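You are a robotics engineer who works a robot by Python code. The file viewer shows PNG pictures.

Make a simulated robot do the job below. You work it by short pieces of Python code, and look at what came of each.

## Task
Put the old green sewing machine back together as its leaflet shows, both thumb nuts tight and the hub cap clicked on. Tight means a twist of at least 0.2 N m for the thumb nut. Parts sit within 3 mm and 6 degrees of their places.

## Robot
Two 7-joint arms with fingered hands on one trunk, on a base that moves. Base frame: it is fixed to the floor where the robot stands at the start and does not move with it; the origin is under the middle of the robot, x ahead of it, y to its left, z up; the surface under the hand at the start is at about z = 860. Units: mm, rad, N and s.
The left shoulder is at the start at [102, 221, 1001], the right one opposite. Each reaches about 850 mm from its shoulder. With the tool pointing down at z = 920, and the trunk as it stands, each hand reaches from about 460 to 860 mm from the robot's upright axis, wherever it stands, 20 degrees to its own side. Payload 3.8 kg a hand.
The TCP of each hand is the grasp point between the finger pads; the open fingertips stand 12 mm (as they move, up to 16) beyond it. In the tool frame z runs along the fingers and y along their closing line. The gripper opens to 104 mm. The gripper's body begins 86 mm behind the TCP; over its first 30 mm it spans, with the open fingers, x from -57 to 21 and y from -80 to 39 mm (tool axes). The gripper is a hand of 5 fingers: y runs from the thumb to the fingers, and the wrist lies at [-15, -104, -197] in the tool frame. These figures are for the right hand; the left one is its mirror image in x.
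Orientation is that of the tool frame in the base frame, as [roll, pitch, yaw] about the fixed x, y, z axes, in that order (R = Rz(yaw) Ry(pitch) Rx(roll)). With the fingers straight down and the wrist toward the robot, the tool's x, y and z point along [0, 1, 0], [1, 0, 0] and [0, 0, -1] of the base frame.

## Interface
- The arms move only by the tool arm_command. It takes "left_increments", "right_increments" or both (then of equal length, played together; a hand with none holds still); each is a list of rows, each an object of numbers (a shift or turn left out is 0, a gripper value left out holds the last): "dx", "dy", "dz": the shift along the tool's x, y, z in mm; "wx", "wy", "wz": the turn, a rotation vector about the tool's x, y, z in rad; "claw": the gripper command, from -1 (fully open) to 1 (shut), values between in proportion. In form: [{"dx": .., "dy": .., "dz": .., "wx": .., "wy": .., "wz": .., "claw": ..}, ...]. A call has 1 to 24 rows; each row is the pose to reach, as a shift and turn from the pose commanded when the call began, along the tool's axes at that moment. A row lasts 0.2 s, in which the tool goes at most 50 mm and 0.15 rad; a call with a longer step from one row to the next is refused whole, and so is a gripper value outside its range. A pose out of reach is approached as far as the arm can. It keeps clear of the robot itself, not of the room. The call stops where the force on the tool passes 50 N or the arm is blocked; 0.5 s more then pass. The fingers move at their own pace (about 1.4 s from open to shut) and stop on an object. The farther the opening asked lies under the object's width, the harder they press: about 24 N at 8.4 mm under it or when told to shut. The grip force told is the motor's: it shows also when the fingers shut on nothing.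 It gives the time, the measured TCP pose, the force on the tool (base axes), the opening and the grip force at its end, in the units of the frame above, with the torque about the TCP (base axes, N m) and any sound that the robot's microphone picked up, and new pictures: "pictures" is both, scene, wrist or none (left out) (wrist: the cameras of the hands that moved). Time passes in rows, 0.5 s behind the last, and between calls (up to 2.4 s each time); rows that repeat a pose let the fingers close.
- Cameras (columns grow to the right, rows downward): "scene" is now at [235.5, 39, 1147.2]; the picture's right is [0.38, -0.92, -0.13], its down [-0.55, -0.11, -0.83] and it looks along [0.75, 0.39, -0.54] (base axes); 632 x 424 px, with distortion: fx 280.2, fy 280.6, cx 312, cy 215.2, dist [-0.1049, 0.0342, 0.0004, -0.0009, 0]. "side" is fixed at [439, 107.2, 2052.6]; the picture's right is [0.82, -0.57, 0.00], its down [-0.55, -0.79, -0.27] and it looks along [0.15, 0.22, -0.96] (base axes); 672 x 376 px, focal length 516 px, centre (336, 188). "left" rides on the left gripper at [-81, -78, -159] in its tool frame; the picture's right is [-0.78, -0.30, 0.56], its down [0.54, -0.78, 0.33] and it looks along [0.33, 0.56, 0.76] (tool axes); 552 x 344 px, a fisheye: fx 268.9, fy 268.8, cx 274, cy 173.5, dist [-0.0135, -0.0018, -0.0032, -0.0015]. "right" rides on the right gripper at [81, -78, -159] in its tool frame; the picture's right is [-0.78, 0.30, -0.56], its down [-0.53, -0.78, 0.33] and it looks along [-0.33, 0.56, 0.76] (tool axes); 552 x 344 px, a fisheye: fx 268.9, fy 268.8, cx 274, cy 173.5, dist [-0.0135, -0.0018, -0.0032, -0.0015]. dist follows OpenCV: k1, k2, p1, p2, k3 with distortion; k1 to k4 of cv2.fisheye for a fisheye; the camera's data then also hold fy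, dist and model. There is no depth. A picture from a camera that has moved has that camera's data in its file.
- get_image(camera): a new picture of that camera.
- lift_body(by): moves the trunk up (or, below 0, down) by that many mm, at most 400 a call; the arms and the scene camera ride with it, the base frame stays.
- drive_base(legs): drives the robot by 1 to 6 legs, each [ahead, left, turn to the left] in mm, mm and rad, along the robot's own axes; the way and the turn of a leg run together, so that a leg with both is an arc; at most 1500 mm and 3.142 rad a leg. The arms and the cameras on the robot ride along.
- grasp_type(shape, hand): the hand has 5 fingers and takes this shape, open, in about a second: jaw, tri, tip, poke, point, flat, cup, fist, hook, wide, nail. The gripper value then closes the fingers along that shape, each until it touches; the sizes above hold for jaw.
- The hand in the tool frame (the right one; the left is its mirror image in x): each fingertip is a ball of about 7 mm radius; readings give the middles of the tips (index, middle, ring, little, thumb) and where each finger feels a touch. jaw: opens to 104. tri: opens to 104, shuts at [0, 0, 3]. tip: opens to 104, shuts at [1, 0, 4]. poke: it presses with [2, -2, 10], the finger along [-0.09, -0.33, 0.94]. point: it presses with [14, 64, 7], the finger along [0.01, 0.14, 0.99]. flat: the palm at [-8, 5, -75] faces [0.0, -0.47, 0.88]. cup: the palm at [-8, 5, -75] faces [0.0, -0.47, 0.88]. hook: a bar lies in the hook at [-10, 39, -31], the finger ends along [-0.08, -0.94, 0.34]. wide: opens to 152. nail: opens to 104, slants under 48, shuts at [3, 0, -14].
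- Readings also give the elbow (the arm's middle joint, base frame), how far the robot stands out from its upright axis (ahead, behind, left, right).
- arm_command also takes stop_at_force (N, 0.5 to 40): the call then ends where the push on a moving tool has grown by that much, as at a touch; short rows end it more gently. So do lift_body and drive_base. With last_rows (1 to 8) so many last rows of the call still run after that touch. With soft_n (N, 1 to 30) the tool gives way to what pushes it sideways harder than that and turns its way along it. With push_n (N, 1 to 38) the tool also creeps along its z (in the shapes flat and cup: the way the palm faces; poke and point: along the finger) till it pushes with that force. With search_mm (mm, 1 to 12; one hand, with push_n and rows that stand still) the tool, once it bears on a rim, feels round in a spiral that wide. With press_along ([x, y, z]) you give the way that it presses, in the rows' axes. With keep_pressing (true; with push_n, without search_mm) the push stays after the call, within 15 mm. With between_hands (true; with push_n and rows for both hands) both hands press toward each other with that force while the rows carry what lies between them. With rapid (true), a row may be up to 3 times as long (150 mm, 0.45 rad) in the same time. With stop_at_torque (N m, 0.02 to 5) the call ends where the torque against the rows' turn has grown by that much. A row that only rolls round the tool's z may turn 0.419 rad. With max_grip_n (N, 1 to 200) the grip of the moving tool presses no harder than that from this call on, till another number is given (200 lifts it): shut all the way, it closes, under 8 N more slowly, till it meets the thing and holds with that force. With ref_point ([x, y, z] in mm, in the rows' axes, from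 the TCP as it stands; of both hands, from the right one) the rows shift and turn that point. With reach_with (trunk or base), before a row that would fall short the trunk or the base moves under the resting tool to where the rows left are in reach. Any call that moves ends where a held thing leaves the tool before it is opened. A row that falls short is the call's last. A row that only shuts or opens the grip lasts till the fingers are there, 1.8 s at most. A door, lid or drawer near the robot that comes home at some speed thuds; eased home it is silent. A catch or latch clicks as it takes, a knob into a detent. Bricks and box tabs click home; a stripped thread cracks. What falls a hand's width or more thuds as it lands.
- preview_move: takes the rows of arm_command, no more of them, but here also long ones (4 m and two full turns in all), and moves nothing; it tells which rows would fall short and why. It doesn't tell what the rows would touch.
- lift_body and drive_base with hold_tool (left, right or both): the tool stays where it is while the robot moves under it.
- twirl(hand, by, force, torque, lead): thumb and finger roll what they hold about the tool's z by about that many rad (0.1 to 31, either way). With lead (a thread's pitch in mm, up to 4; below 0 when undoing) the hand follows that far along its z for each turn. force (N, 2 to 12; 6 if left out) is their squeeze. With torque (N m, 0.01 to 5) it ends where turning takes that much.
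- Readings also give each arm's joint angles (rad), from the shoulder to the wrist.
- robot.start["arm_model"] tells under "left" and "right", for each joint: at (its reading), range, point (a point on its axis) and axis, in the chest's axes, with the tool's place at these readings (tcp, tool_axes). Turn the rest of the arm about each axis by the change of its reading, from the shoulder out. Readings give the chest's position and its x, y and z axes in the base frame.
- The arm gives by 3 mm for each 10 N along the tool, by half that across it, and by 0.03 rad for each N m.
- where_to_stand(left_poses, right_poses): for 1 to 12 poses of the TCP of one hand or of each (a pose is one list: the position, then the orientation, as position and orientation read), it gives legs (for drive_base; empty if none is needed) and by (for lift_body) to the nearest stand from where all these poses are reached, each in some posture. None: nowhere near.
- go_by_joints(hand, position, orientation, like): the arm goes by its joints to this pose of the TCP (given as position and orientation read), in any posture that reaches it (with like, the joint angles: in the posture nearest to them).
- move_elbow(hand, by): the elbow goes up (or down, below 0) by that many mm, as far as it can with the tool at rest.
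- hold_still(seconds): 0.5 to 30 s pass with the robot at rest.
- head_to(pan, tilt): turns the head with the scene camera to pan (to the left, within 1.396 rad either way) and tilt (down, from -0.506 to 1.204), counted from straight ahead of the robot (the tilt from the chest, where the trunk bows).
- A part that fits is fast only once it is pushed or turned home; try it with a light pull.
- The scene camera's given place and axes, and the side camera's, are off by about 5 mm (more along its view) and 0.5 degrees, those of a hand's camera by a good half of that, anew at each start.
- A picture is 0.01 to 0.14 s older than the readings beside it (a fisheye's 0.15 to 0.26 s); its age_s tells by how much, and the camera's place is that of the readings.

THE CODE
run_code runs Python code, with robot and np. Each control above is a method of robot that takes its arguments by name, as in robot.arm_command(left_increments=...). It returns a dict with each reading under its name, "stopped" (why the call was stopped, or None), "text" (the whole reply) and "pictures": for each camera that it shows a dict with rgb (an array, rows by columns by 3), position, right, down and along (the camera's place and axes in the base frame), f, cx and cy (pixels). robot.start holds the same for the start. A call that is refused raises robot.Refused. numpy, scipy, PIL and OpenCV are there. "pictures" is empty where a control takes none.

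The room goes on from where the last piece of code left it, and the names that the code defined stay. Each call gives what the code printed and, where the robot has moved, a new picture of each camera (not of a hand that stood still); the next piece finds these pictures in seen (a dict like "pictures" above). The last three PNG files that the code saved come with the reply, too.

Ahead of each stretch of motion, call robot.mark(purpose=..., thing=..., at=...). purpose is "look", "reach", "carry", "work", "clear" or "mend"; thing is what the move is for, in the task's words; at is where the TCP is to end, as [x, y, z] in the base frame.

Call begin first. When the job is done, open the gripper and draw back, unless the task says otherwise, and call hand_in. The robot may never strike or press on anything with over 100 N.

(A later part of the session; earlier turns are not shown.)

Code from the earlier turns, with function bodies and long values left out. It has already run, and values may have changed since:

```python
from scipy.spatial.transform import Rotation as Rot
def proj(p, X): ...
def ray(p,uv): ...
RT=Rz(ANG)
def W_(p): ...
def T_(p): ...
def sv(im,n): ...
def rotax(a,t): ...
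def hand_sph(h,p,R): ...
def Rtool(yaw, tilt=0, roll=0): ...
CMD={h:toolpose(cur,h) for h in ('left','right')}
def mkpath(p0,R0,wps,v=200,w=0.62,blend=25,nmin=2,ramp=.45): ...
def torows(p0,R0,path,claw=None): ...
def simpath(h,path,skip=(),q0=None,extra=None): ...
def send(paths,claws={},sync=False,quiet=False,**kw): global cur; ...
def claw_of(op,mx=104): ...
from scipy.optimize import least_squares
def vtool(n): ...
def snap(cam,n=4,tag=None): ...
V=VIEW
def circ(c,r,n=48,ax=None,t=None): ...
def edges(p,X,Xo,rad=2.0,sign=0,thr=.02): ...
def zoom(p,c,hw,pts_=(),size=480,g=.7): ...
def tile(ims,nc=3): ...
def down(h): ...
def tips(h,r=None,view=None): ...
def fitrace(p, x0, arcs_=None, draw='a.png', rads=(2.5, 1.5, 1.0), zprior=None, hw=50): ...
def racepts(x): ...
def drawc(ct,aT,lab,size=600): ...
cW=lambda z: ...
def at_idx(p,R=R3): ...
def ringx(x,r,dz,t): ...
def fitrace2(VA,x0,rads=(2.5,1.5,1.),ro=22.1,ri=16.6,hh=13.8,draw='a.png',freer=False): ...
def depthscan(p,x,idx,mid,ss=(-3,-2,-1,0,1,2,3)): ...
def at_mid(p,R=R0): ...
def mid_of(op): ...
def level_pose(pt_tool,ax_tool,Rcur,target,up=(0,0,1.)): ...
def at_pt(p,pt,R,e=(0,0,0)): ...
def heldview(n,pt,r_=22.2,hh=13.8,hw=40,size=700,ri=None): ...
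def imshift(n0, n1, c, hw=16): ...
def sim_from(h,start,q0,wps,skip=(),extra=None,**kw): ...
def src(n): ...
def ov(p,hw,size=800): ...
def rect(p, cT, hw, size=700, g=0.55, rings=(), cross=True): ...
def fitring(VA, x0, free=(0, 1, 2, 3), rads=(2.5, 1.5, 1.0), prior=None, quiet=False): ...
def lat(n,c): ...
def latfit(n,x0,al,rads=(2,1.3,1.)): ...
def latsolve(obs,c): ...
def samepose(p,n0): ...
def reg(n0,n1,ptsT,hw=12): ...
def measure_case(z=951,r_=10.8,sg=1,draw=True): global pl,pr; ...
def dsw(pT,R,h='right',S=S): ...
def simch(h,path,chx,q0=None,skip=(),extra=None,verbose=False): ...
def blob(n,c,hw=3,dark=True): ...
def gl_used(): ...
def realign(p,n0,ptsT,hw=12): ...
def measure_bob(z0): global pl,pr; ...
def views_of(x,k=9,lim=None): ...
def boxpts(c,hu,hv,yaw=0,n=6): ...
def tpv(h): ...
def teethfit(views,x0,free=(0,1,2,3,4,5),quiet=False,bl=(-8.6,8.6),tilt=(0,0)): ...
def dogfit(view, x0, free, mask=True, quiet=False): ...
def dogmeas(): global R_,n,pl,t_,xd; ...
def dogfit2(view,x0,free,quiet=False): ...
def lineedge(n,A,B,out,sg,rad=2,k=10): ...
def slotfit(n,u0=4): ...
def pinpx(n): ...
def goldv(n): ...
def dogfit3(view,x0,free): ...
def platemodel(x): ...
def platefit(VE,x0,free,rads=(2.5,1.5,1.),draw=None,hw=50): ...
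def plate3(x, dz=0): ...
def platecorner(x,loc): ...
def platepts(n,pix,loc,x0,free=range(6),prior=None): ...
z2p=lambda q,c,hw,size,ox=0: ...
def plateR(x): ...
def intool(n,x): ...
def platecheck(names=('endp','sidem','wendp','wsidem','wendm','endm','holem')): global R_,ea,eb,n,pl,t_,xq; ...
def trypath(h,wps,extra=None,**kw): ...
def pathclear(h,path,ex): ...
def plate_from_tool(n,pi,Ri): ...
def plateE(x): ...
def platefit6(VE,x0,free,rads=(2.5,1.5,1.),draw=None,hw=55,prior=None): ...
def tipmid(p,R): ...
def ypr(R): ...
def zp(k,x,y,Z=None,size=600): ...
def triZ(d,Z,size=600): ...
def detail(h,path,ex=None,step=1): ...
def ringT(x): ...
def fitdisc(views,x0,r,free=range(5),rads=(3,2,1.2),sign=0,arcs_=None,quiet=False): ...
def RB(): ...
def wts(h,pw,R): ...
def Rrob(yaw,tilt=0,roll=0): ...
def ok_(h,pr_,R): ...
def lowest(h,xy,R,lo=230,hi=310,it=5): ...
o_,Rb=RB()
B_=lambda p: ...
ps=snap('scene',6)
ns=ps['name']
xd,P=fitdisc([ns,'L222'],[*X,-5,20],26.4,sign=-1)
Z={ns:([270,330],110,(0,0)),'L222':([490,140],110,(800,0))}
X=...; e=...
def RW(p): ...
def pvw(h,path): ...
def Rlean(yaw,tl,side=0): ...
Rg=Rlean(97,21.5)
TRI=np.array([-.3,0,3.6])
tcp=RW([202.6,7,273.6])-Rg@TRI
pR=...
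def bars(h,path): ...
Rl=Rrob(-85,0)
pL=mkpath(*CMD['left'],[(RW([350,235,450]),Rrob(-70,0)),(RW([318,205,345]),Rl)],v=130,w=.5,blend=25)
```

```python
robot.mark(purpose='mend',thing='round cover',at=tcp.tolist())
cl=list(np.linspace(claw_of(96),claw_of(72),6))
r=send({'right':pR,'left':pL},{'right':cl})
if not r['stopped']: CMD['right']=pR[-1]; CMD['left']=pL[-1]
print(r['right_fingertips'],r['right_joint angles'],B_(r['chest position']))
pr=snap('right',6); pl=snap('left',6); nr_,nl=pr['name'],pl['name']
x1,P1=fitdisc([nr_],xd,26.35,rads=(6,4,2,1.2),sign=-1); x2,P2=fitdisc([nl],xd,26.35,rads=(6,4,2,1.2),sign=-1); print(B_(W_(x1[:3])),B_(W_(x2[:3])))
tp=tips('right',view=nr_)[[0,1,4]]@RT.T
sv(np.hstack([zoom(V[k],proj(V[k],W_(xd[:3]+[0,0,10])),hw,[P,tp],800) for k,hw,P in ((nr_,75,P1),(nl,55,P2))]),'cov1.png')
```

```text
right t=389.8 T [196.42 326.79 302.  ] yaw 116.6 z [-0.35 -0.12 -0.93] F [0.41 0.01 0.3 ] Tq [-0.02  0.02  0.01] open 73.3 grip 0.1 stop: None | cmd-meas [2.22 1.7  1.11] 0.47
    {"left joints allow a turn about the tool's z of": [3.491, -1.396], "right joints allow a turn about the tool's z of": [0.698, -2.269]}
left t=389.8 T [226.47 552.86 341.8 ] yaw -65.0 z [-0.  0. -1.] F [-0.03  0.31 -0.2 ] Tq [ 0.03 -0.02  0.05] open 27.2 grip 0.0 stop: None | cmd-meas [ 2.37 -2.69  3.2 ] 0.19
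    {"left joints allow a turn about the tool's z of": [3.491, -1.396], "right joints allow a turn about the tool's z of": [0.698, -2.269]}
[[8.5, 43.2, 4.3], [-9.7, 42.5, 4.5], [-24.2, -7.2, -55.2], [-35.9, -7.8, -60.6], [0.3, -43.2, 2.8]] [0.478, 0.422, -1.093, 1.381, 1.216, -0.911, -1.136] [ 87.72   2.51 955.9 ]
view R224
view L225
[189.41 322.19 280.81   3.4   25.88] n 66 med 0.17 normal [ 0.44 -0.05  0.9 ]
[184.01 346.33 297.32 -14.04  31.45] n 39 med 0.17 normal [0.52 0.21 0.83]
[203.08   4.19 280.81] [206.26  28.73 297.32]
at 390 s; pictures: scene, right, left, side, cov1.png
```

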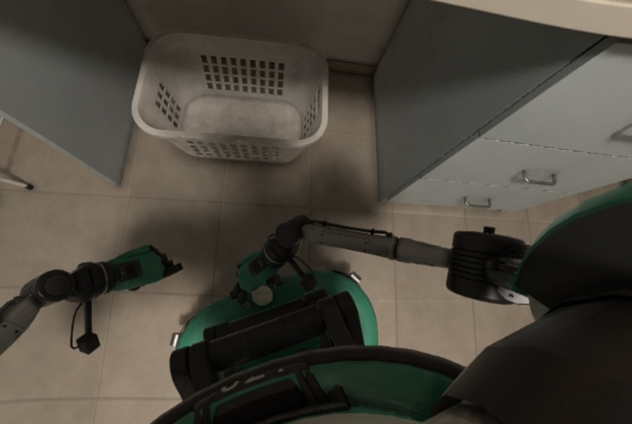

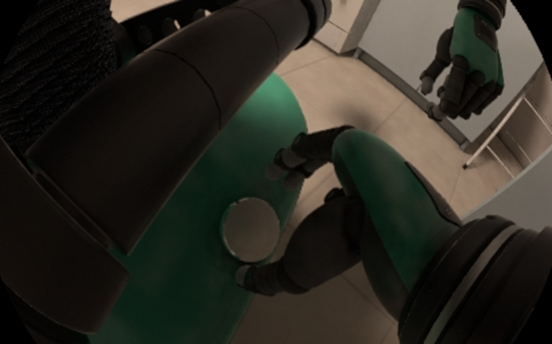

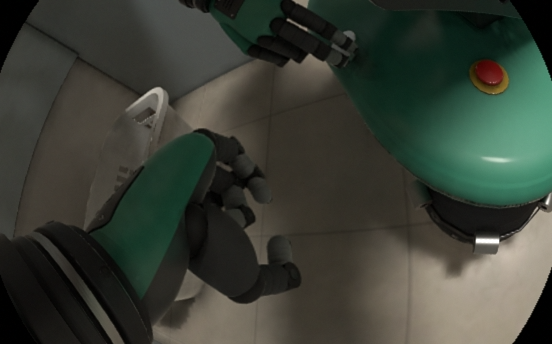

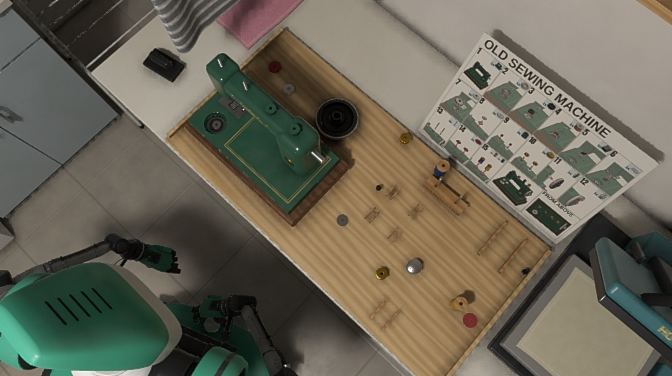

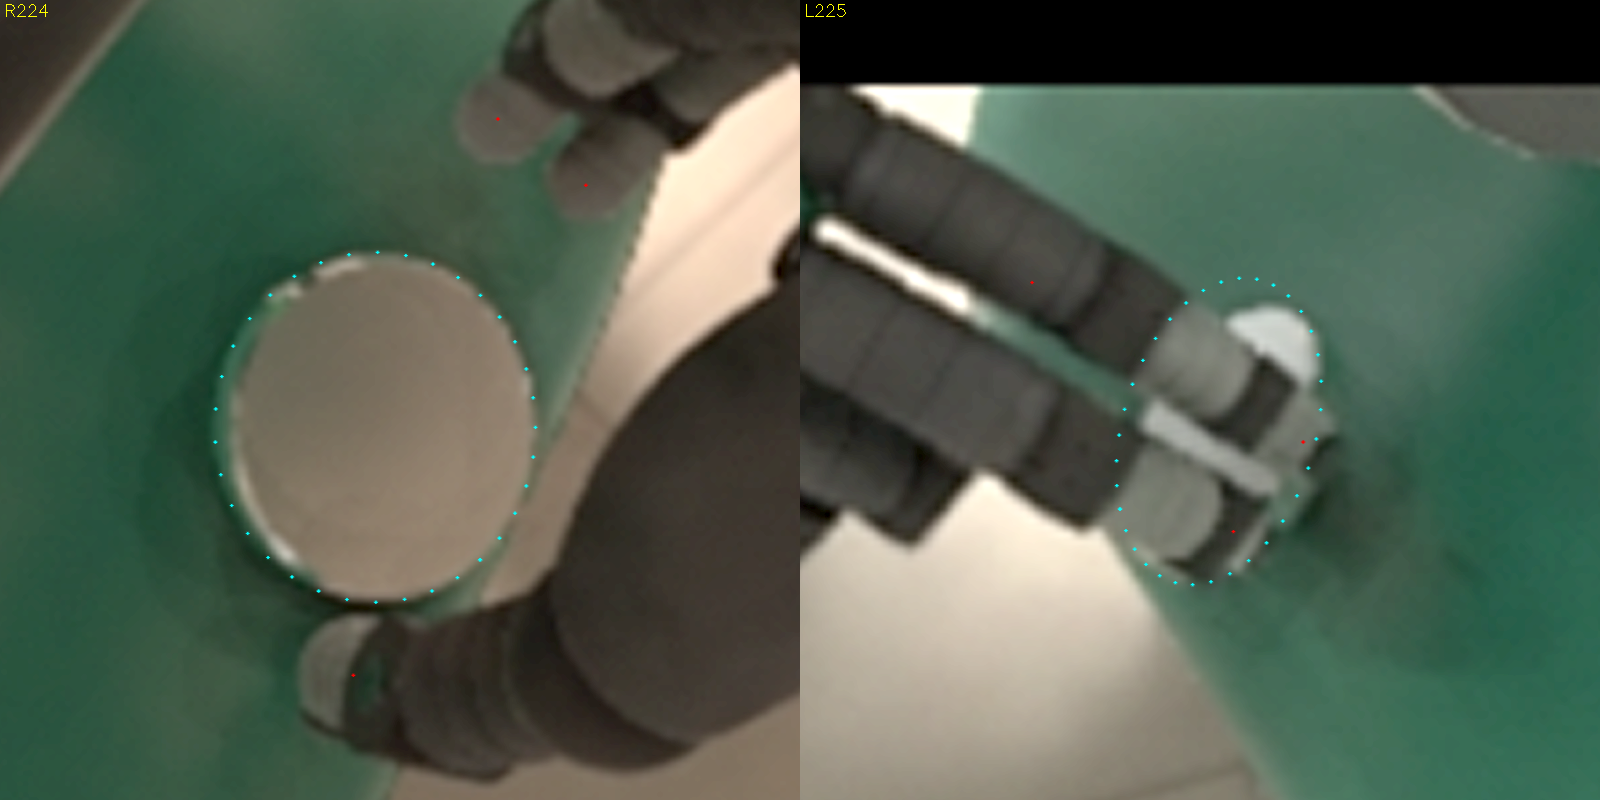

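```python
def cylpts(x,t,r,dz=0): return (x[:3]+np.c_[r*np.cos(t),r*np.sin(t),dz+0*t]@ringT(x).T)@RT.T
def fitcyl(VA,x0,free=range(5),rads=(2,1.3,1.),prior=None,quiet=False):
    # VA: view -> list of (r,dz,part,sign); part: 'far','near','all' or (a0,a1) relative to the direction toward the camera
    x=np.array(x0,float); free=list(free)
    for rad in rads:
        E=[]
        for n,L in VA.items():
            d=ringT(x).T@(T_(np.array(V[n]['position']))-x[:3]); a=np.degrees(np.arctan2(d[1],d[0]))
            for r_,dz,part,sg in L:
                a0,a1={'far':(95,265),'near':(-70,70),'all':(0,360)}.get(part,part) if isinstance(part,str) else part
                t=np.radians(a+np.arange(a0,a1,4.)); uv,nr,ok=edges(V[n],cylpts(x,t,r_,dz),cylpts(x,t,r_+1,dz),rad,sg); 
                if ok.any(): E.append((n,r_,dz,t[ok],uv[ok],nr[ok]))
        def f(y,sep=False):
            xx=x.copy(); xx[free]=y; rs=[((proj(V[n],cylpts(xx,t,r_,dz))-uv)*nr).sum(1) for n,r_,dz,t,uv,nr in E]
            return rs if sep else np.concatenate(rs+[[(xx[i]-x0[i])/s*.3 for i,s in (prior or {}).items()]])
        so=least_squares(f,x[free],loss='cauchy',f_scale=.25); x[free]=so.x
    if not quiet: print(x.round(2),'n',len(so.fun),'med %.2f'%np.median(np.abs(so.fun)),[round(float(np.median(q)),2) for q in f(so.x,True)])
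    return x
def toolrel(n,x):
    t_,R_=vtool(n); return (R_.T@(W_(x[:3])-t_)).round(2),(R_.T@RT@ringT(x)[:,2]).round(3)
x0=np.array([190.5,323,278,-4,23])
xa=fitcyl({nr_:[(26.35,0,'far',-1),(26.35,0,'near',-1)]},x0,rads=(2.5,1.5,1)); print(toolrel(nr_,xa),B_(W_(xa[:3])))
xb_=fitcyl({nr_:[(26.35,0,(70,290),-1),(26.35,-5.5,(-60,60),-1)]},xa,rads=(2,1.5,1)); print(toolrel(nr_,xb_),B_(W_(xb_[:3])))
t=np.linspace(0,2*np.pi,40)
sv(np.hstack([zoom(V[nr_],proj(V[nr_],W_(x_[:3])),42,[cylpts(x_,t,26.35),cylpts(x_,t,26.35,-5.5)],800) for x_ in (xa,xb_)]),'cov1.png')
# same fit on the old in-hand picture, as a check of the edge bias
xo=fitcyl({'R204':[(26.35,0,'far',0),(26.35,0,'near',0)]},[796.77,-62.48,879.15,0,0]); xo=fitcyl({'R206':[(26.35,0,'far',0),(26.35,0,'near',0)]},[796.77,-62.48,879.15,0,0])
```

```text
[190.21 322.69 281.4   -1.05  29.5 ] n 68 med 0.14 [0.04, -0.1]
(array([-0.48, -2.56, 21.18]), array([-0.09, -0.16, -0.98])) [204.01   4.39 281.4 ]
[190.23 322.95 280.73  -0.74  29.9 ] n 77 med 0.14 [-0.02, 0.07]
(array([-0.85, -2.36, 21.77]), array([-0.1 , -0.17, -0.98])) [204.12   4.63 280.73]
[796.27 -61.91 879.95   0.56  -1.37] n 76 med 0.13 [0.02, -0.02]
[796.11 -60.91 880.88   0.93  -1.08] n 71 med 0.14 [-0.02, 0.01]
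at 390 s; pictures: cov1.png
```

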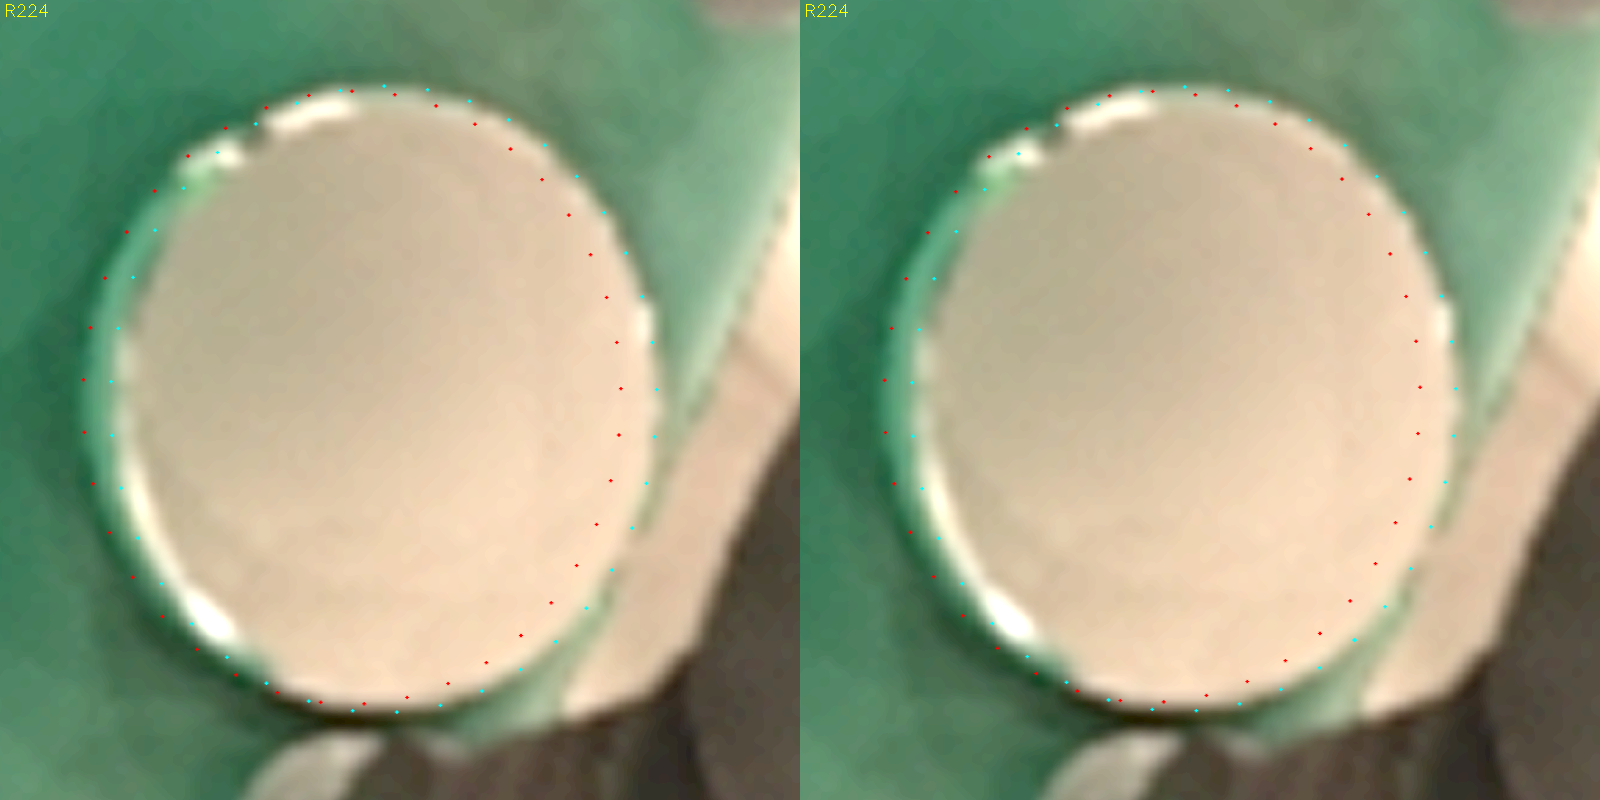

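```python
ps=snap('scene',6); ns=ps['name']
# lower bar: fit a cylinder along my y axis to its outline in the right picture
pts_=[(217,127),(245,103),(190,152),(160,187),(300,50),(150,49),(120,73),(180,27),(80,107),(220,11)]
def bar_res(y,n,pp):
    o=B_(V[n]['position']); out=[]
    for q in pp:
        d=Rb.T@ray(V[n],np.array(q,float)); d2=np.array([d[0],d[2]]); d2/=np.linalg.norm(d2); w=np.array([y[0]-o[0],y[1]-o[2]]); out.append(abs(d2[0]*w[1]-d2[1]*w[0])-y[2])
    return np.array(out)
Zl=lambda x,y:np.array([490,140])-110+np.array([x-800,y])*220/800
so=least_squares(lambda y:np.r_[bar_res(y,nr_,pts_),bar_res(y,'L222',[Zl(1317,350),Zl(1397,350),Zl(1320,245),Zl(1394,245)])*.3],[160,420,15],loss='soft_l1'); print(so.x,so.fun.round(1))
BAR=so.x
def bars(h,path):
    out=[]
    for p,R in path:
        s=hand_sph(h,p,R); q=(s[:,:3]-o_)@Rb; d=[np.sqrt((q[:,0]-bx)**2+(q[:,2]-bz)**2+np.maximum(np.abs(q[:,1])-128,0)**2)-s[:,3]-br for bx,bz,br in ((BAR[0],BAR[1],BAR[2]+4),(165,600,20))]
        out.append((int(d[0].min()),int(d[1].min())))
    return out
t_,R_=vtool(nr_); nW=RT@ringT([0,0,0,-1.2,28.3])[:,2]; cW=t_+R_@np.array([-1.3,-1.7,23.0])-nW*2.75; print('band centre',B_(cW),Rb.T@nW)
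def Ralign(n,yaw):
    R0=Rrob(yaw); ax=np.cross([0,0,1.],n); return Rot.from_rotvec(ax/np.linalg.norm(ax)*np.arccos(n[2])).as_matrix()@R0
TRI=np.array([-.3,-.5,3.8]); e_=CMD['right'][0]-t_; print(Rb.T@e_)
for yaw in (78,82,88):
    Rg=Ralign(nW,yaw); tcp=cW-Rg@TRI
    print(yaw,bars('right',[(tcp-Rg[:,2]*d,Rg) for d in (15,0)]),pvw('right',[(tcp-Rg[:,2]*d,Rg) for d in (15,2,0,-1,-2,-3,-4,-5,-6,-7)]).split('\n')[0][:140], [round((tcp+Rg@np.array(a))[2],1) for a in r['right_fingertips'][:2]+r['right_fingertips'][4:]])
```

```text
view S226
[159.9  413.85  18.99] [-0.1  2.  -1.6 -2.1  4.7  0.3 -0.7  1.7 -1.2 -0.1  0.   0.5 -0.1  0.5]
band centre [202.75   5.74 277.03] [ 0.45 -0.14  0.88]
[2.73 0.14 1.76]
78 [(27, 81), (12, 93)] right hand would fall short: row 7, 8, 9, 10 (row 7: the arm would meet the robot's body; short by 4.0 mm and 0.0 rad; no clear posture reac [np.float64(282.8), np.float64(274.0), np.float64(276.2)]
82 [(26, 85), (12, 96)] right hand would fall short: row 5, 6, 7, 8, 9, 10 (row 5: the arm would meet the robot's body; short by 4.0 mm and 0.0 rad; no clear postur [np.float64(284.2), np.float64(275.5), np.float64(274.8)]
88 [(26, 92), (12, 103)] right hand would fall short: row 3, 4, 5, 6, 7, 8, 9, 10 (row 3: the arm would meet the robot's body; short by 4.0 mm and 0.0 rad; no clear  [np.float64(286.2), np.float64(277.7), np.float64(272.7)]
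at 390 s; pictures: scene, side
```

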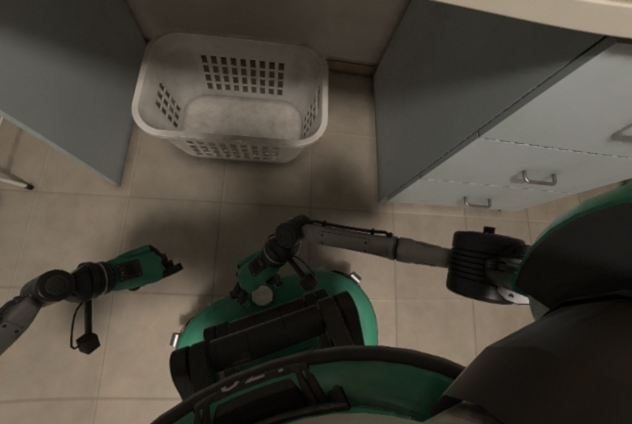

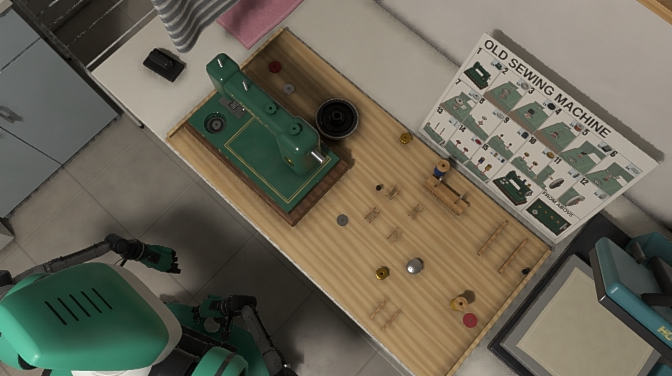

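```python
Rg=Ralign(nW,77.5); tcp=cW-Rg@TRI
path=mkpath(*CMD['right'],[(tcp+e_-Rg[:,2]*20,Rg),(tcp+e_-Rg[:,2]*9,Rg)],v=25,w=.3,blend=3); print(pvw('right',path).split('\n')[0])
r=send({'right':path},{'right':claw_of(66)})
if not r['stopped']: CMD['right']=path[-1]
print(r['right_fingertips'])
pr=snap('right',6); pl=snap('left',6); nr_,nl=pr['name'],pl['name']
xa=fitcyl({nr_:[(26.35,0,'far',-1),(26.35,0,'near',-1)]},xa,rads=(4,2.5,1.5,1)); print(toolrel(nr_,xa),B_(W_(xa[:3])))
tp=tips('right',view=nr_)[[0,1,4]]@RT.T; t=np.linspace(0,2*np.pi,40)
sv(np.hstack([zoom(V[k],proj(V[k],W_(xa[:3])),hw,[cylpts(xa,t,26.35),cylpts(xa,t,26.35,-5.5),tp],800) for k,hw in ((nr_,70),(nl,40))]),'cov1.png')
```

```text
every row is in reach
right t=392.3 T [195.65 323.89 288.2 ] yaw 96.8 z [-0.47 -0.02 -0.88] F [0.16 0.27 0.4 ] Tq [-0.01  0.01  0.  ] open 68.1 grip 0.1 stop: None | cmd-meas [1.18 1.39 2.02] 0.19
    {"right joints allow a turn about the tool's z of": [0.524, -0.524]}
[[9.8, 40.5, 3.9], [-9.1, 39.8, 3.9], [-24.2, -7.2, -55.2], [-37.2, -7.3, -61.2], [0.5, -41.8, 3.0]]
view R227
view L228
[188.94 322.01 281.23   3.19  26.65] n 74 med 0.15 [-0.01, 0.02]
(array([ 2.55, -1.66,  8.84]), array([ 0.04, -0.07, -1.  ])) [202.59   4.18 281.23]
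at 392 s; pictures: scene, right, side, cov1.png
```

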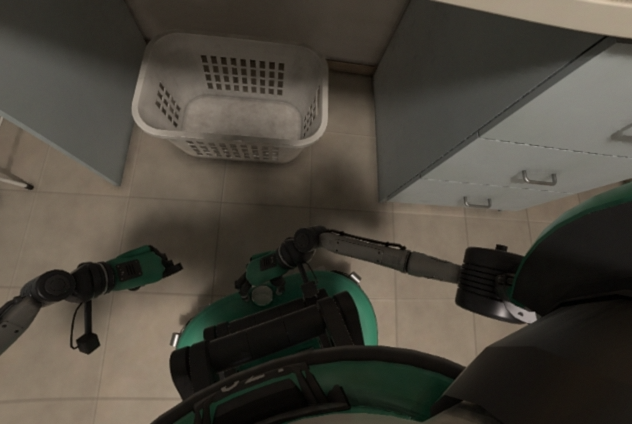

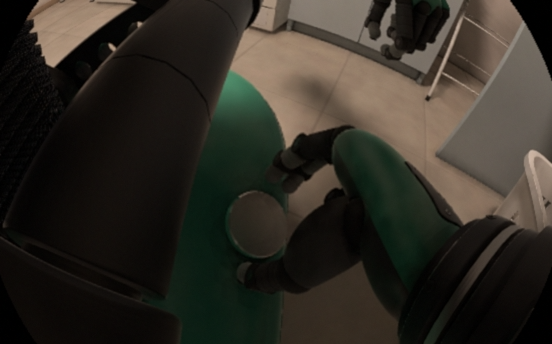

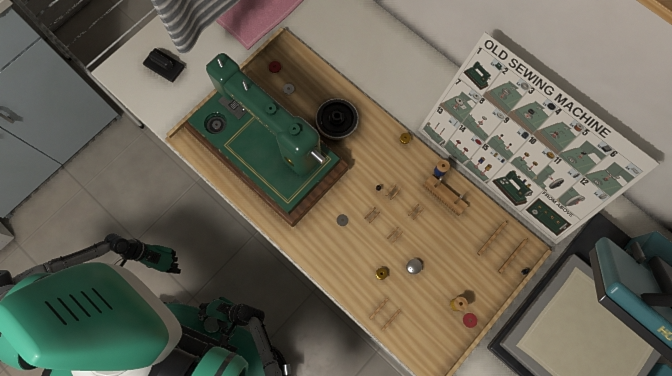

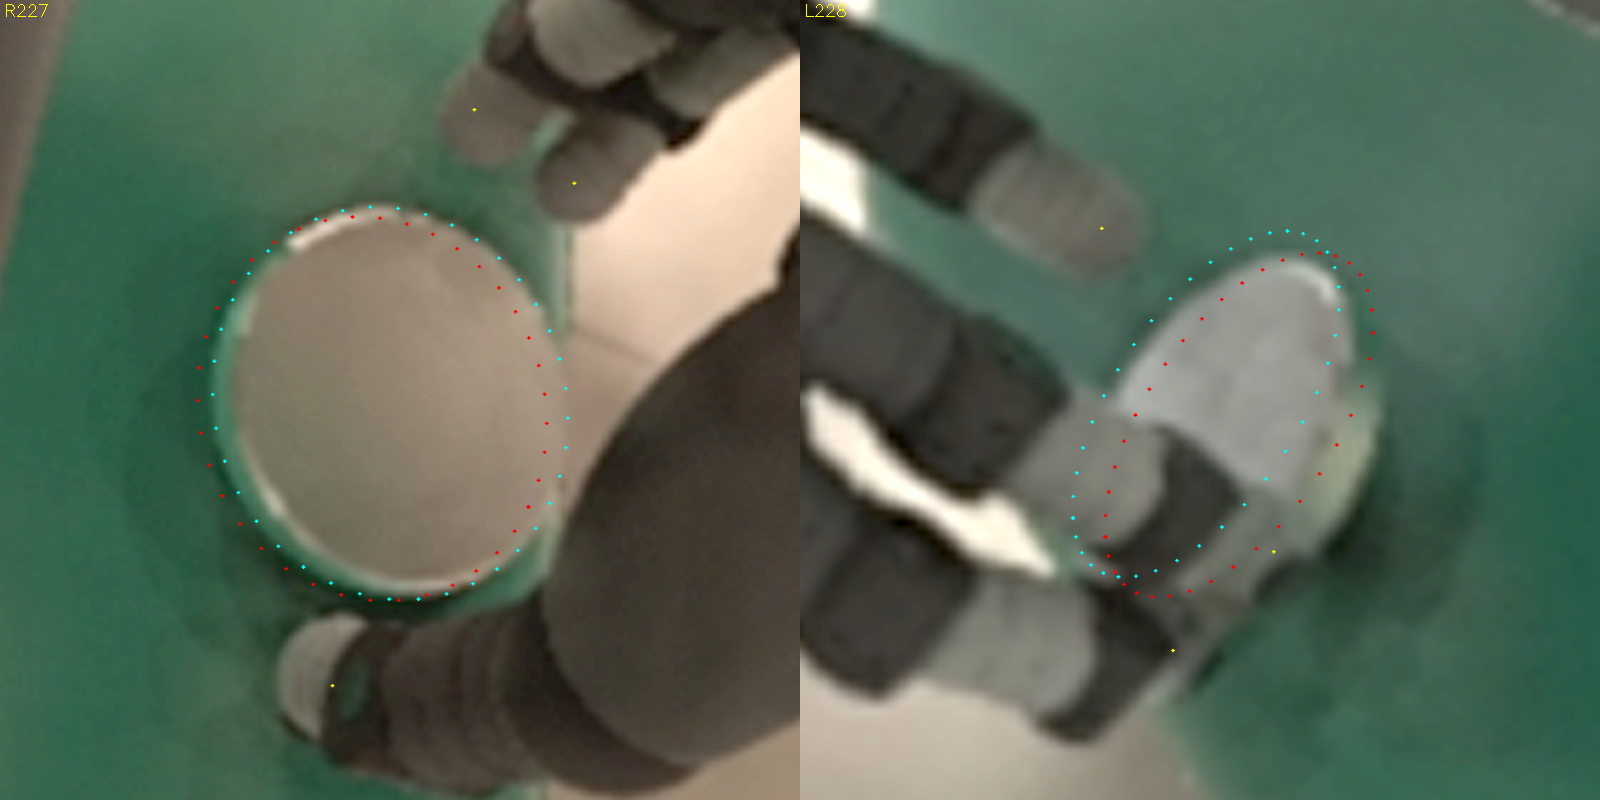

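```python
x0=np.array([189.0,324,278.5,-1.2,28])
x1=fitcyl({nr_:[(26.35,0,(80,250),-1),(26.35,-5.5,(-65,65),-1)]},x0,rads=(3,2,1.5,1)); print(toolrel(nr_,x1))
x2=fitcyl({nr_:[(26.35,0,(80,250),-1),(26.35,0,(-65,65),-1)]},x1,rads=(1.2,1,1)); print(toolrel(nr_,x2))
# angles of the visible rim in the left picture
d=ringT(x1).T@(T_(np.array(V[nl]['position']))-x1[:3]); a=np.degrees(np.arctan2(d[1],d[0]))
for an in range(0,360,20): print(an,((proj(V[nl],cylpts(x1,np.radians([a+an]),26.35))[0]-proj(V[nl],W_(xa[:3])))*10+[1200,400]).round(),end=' ')
sv(np.hstack([zoom(V[k],proj(V[k],W_(xa[:3])),hw,[cylpts(x1,t,26.35),cylpts(x1,t,26.35,-5.5),tp],800) for k,hw in ((nr_,50),(nl,40))]),'cov1.png')
```

```text
[189.62 324.13 278.53   0.07  28.91] n 74 med 0.16 [-0.05, 0.01]
(array([ 0.42,  0.26, 10.86]), array([-0.01, -0.02, -1.  ]))
[189.64 323.32 280.58  -1.46  28.72] n 59 med 0.17 [0.01, -0.04]
(array([ 1.47, -0.47,  9.06]), array([-0.01,  0.  , -1.  ]))
0 [1296.  477.] 20 [1325.  411.] 40 [1339.  348.] 60 [1335.  296.] 80 [1315.  263.] 100 [1283.  250.] 120 [1243.  259.] 140 [1201.  287.] 160 [1160.  329.] 180 [1125.  383.] 200 [1099.  441.] 220 [1085.  499.] 240 [1084.  549.] 260 [1098.  587.] 280 [1125.  607.] 300 [1163.  605.] 320 [1208.  581.] 340 [1255.  536.]
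at 392 s; pictures: cov1.png
```

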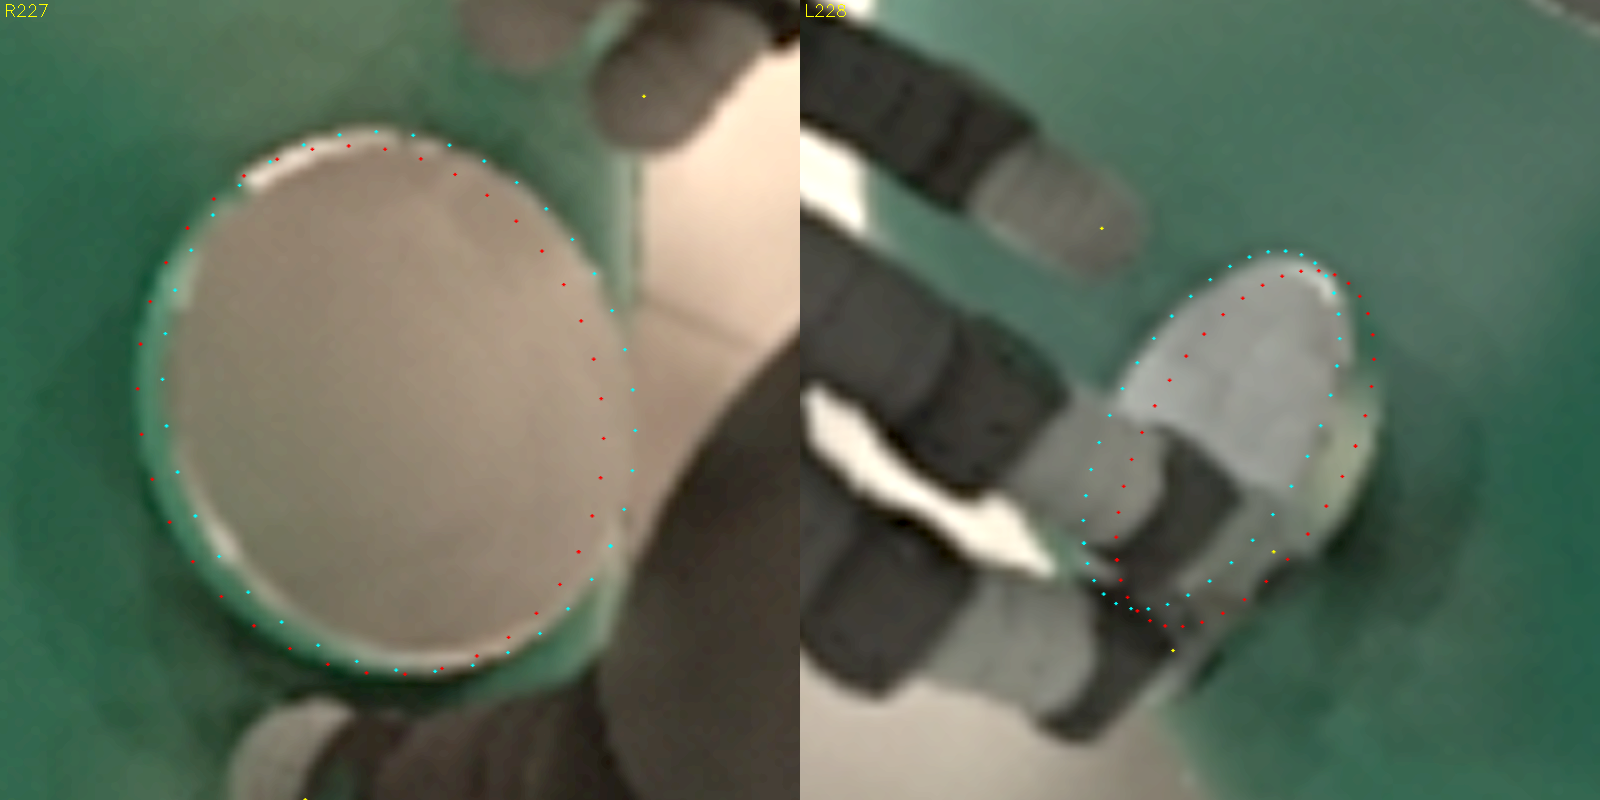

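```python
p0,R0_=CMD['right']
path=[(p0+R0_@np.array([0,.8,0])*min(1,d/6)+R0_[:,2]*d,R0_) for d in (2,4.5,7,9,10.8)]
print(pvw('right',path).split('\n')[0])
r=send({'right':path})
print([l for l in r['text'].split('\n') if 'short' in l or 'meet' in l])
if not r['stopped']: CMD['right']=path[-1]
pr=snap('right',6); pl=snap('left',6); nr_,nl=pr['name'],pl['name']
x1=fitcyl({nr_:[(26.35,0,(80,200),-1),(26.35,-5.5,(-65,55),-1)]},x1,rads=(2,1.5,1),prior={3:1,4:1}); print(toolrel(nr_,x1))
tp=tips('right',view=nr_)[[0,1,4]]@RT.T
print([(ringT(x1).T@(T_(a)-x1[:3])).round(1) for a in tp])
sv(np.hstack([zoom(V[k],proj(V[k],W_(x1[:3])),hw,[cylpts(x1,t,26.35),cylpts(x1,t,26.35,-5.5),tp],800) for k,hw in ((nr_,70),(nl,40))]),'cov1.png')
```

```text
every row is in reach
right t=393.5 T [190.07 325.06 279.6 ] yaw 96.8 z [-0.47 -0.02 -0.88] F [-0.16 -0.27 -0.2 ] Tq [-0.01  0.01 -0.01] open 68.1 grip 0.1 stop: None | cmd-meas [1.54 0.82 1.14] 0.06
    {"right joints allow a turn about the tool's z of": [0.0, 0.0]}
[]
view R229
view L230
[189.36 324.51 277.9    0.13  27.3 ] n 45 med 0.11 [-0.0, -0.0]
(array([ 0.41, -0.9 ,  1.75]), array([ 0.02, -0.02, -1.  ]))
[array([-14.4,  39.9,  -2.8]), array([ 4.4, 41.5, -3.1]), array([  4.9, -40.6,  -0.5])]
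at 394 s; pictures: scene, right, side, cov1.png
```

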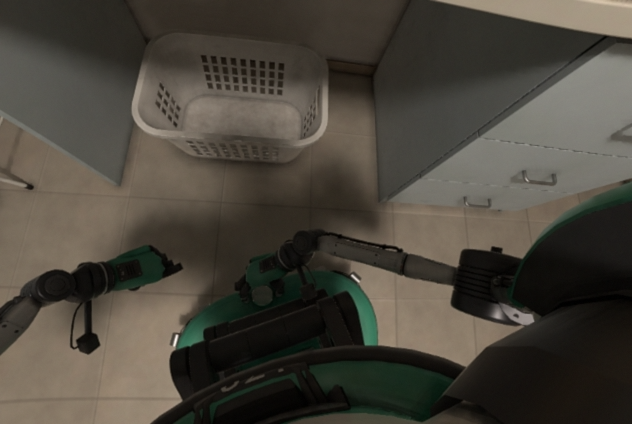

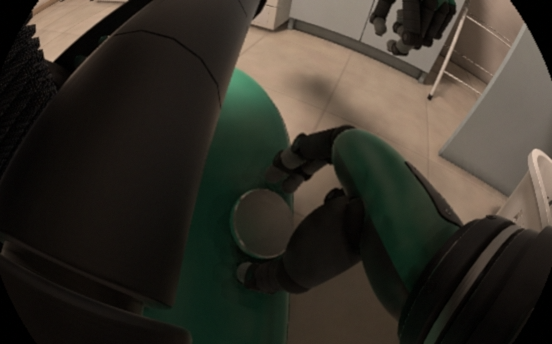

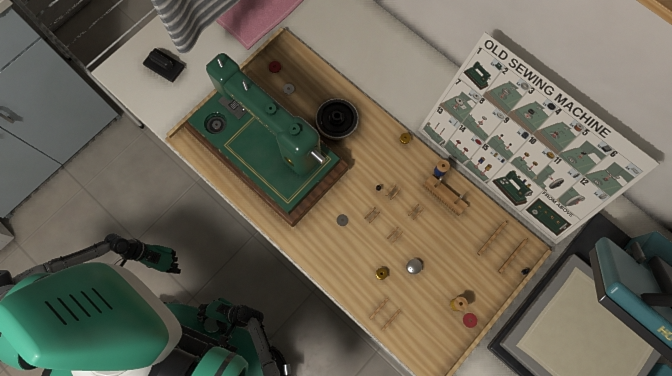

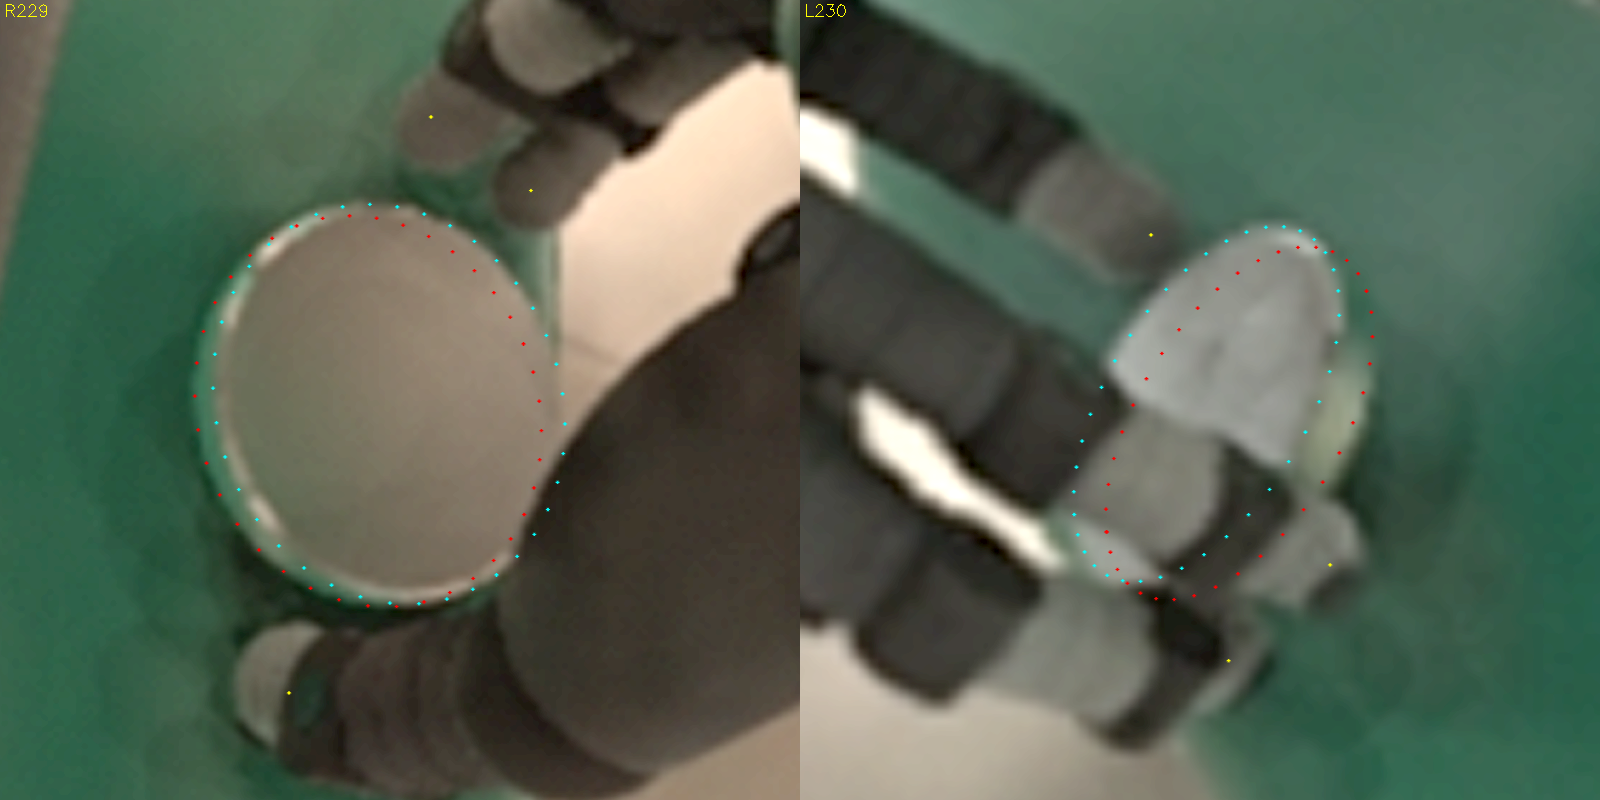

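```python
def ballring(n,c,r_):
    d=np.array(c)-V[n]['position']; return circ(c,r_,28,ax=d/np.linalg.norm(d))
t_,R_=vtool(nr_); TT=np.array([[9,40.6,4.2],[-9.3,40.2,4.1],[.3,-41.8,2.8]]); tp=t_+TT@R_.T
pl=snap('left',12); nl=pl['name']
sv(np.hstack([zoom(V[k],proj(V[k],W_(x1[:3])),hw,[cylpts(x1,t,26.35),ballring(k,tp[0],6.8),ballring(k,tp[1],6.8),ballring(k,tp[2],7.5)],900,.55) for k,hw in ((nr_,68),(nl,36))]),'cov1.png')
print([B_(a).round(1) for a in tp])
p0,R0_=CMD['right']
def rollabout(pose,ang,ax,pt,adv=0):
    p,R=pose; R2=R@rotax(ax,np.radians(ang)); return (p+R@np.array(pt,float)-R2@np.array(pt,float)+R[:,2]*adv,R2)
for ang in (-1,-2,-3,-4,-5): 
    ps_=rollabout(CMD['right'],ang,[1,0,0],[0,40,4]); print(ang,(ps_[0]+ps_[1]@TT[2]-p0-R0_@TT[2])[2].round(1),pvw('right',[ps_]).split('\n')[0][:110])
for adv in (1,2,3,4): print(adv,pvw('right',[(p0+R0_[:,2]*adv,R0_)]).split('\n')[0][:110])
```

```text
view L231
[array([204.8,  48.7, 281.5]), array([220.5,  44.9, 272.9]), array([194.1, -33.3, 275.2])]
-1 -1.3 every row is in reach
-2 -2.5 every row is in reach
-3 -3.8 every row is in reach
-4 -5.0 right hand would fall short: row 1 (row 1: the arm would meet the robot's body; short by 2.0 mm and 0.07 rad; 
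-5 -6.3 right hand would fall short: row 1 (row 1: the arm would meet the robot's body; short by 3.0 mm and 0.07 rad; 
1 every row is in reach
2 every row is in reach
3 every row is in reach
4 right hand would fall short: row 1 (row 1: the arm would meet the robot's body; short by 4.0 mm and 0.0 rad; n
at 394 s; pictures: scene, side, cov1.png
```

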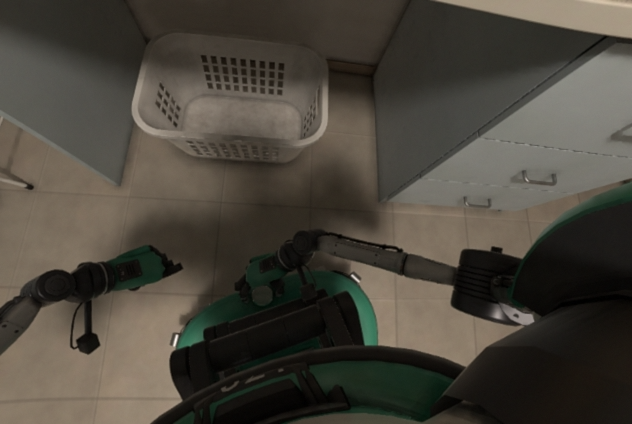

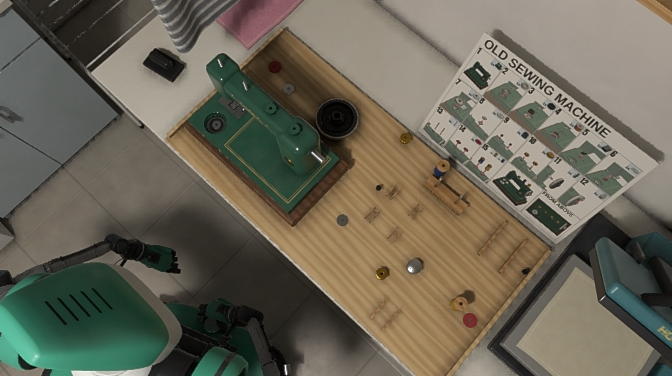

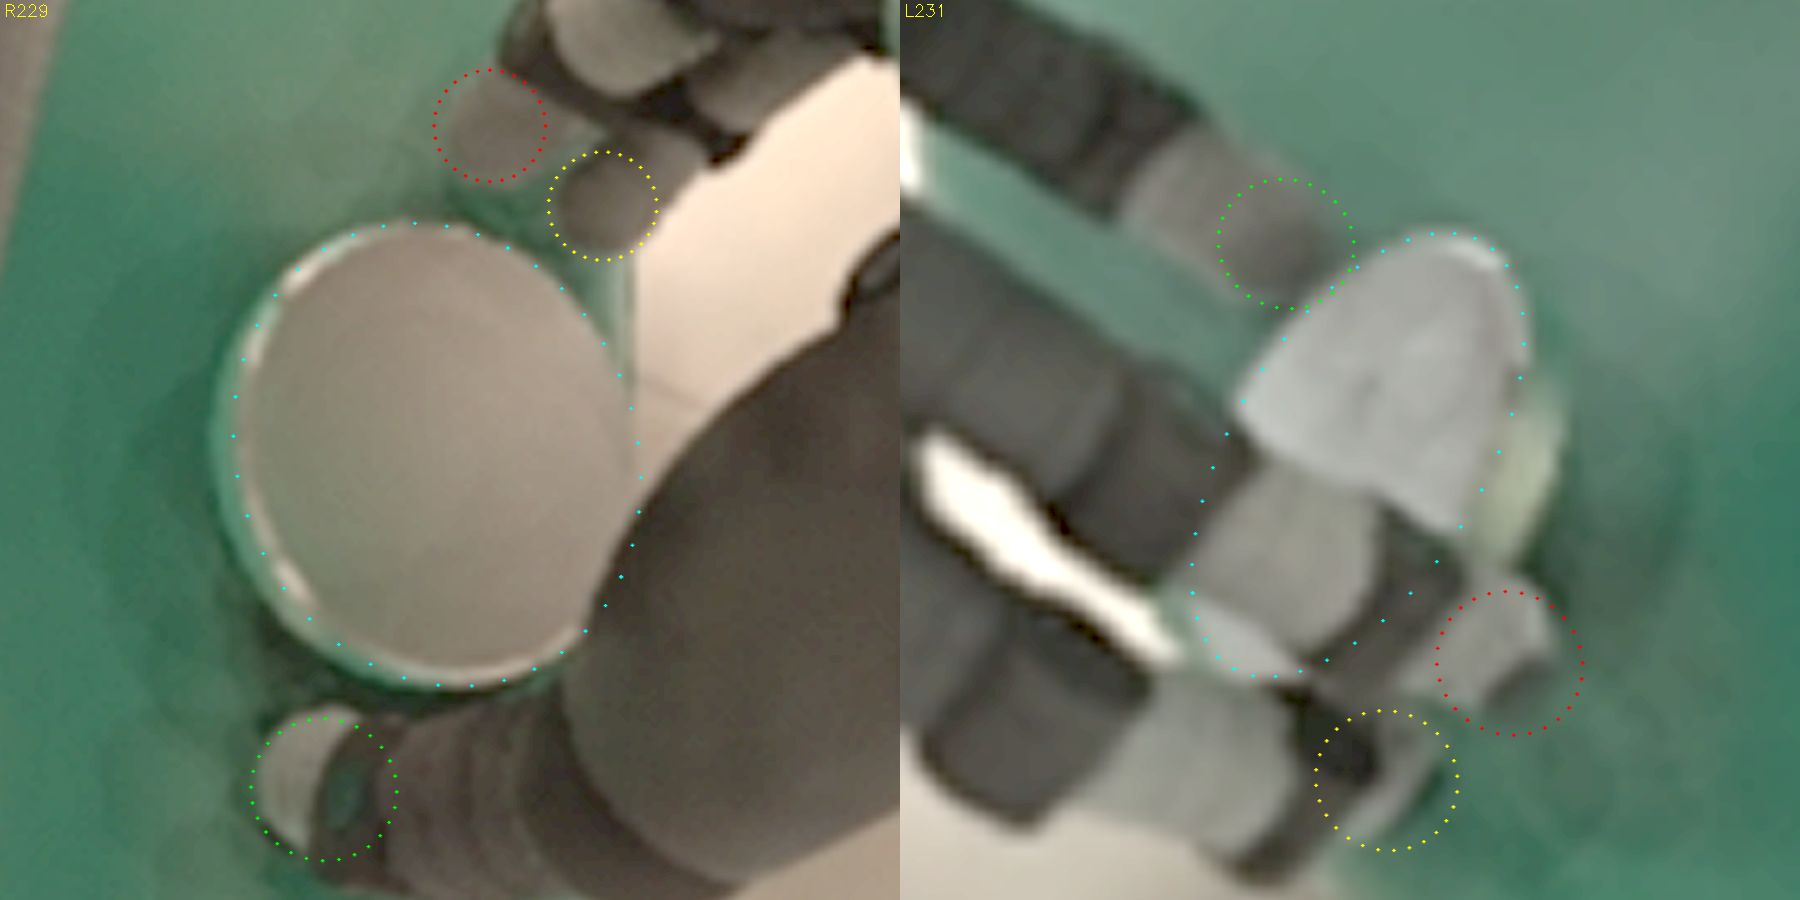

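```python
def adj(dx,dyaw,roll,adv,dy=0):
    p,R=CMD['right']; R2=R@rotax([0,0,1],np.radians(dyaw))@rotax([1,0,0],np.radians(roll)); c=np.array([0,0,3.8])
    return (p+R@(c+[dx,dy,adv])-R2@c,R2)
import re
def slack(pose):
    p,R=pose; rows=[(p+R[:,2]*d,R) for d in np.arange(-4,8.1,.55)]
    s=pvw_rows(rows); m=re.search(r'row (\d+): .*?short by ([\d.]+) mm',s)
    return None if not m else round(-4+.55*(int(m.group(1))-1)-float(m.group(2)),1)
def pvw_rows(rows): return robot.preview_move(right_increments=torows(*CMD['right'],rows))['text'].split('\n')[0]
for a in ((0,0,0,0),(2.9,0,0,0),(2.9,2.5,-1.3,1.45),(2.9,0,-1.3,1.45),(2.9,4,-1.3,1.45),(2.9,2.5,-2.2,1.45),(2.9,4,-2.2,1.45),(3.8,2.5,-1.6,1.7)):
    ps_=adj(*a); print(a,'slack',slack(ps_),[(ps_[0]+ps_[1]@q-p0-R0_@q)[2].round(1) for q in TT])
```

```text
(0, 0, 0, 0) slack 1.2 [np.float64(-0.0), np.float64(0.0), np.float64(-0.0)]
(2.9, 0, 0, 0) slack 1.9 [np.float64(1.4), np.float64(1.4), np.float64(1.4)]
(2.9, 2.5, -1.3, 1.45) slack 1.2 [np.float64(0.1), np.float64(0.1), np.float64(0.1)]
(2.9, 0, -1.3, 1.45) slack 1.2 [np.float64(0.9), np.float64(0.9), np.float64(-0.7)]
(2.9, 4, -1.3, 1.45) slack 0.7 [np.float64(-0.4), np.float64(-0.4), np.float64(0.6)]
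(2.9, 2.5, -2.2, 1.45) slack 1.8 [np.float64(0.6), np.float64(0.6), np.float64(-0.5)]
(2.9, 4, -2.2, 1.45) slack 1.2 [np.float64(0.1), np.float64(0.1), np.float64(0.1)]
(3.8, 2.5, -1.6, 1.7) slack 1.8 [np.float64(0.5), np.float64(0.4), np.float64(0.1)]
at 394 s; pictures: scene, side
```

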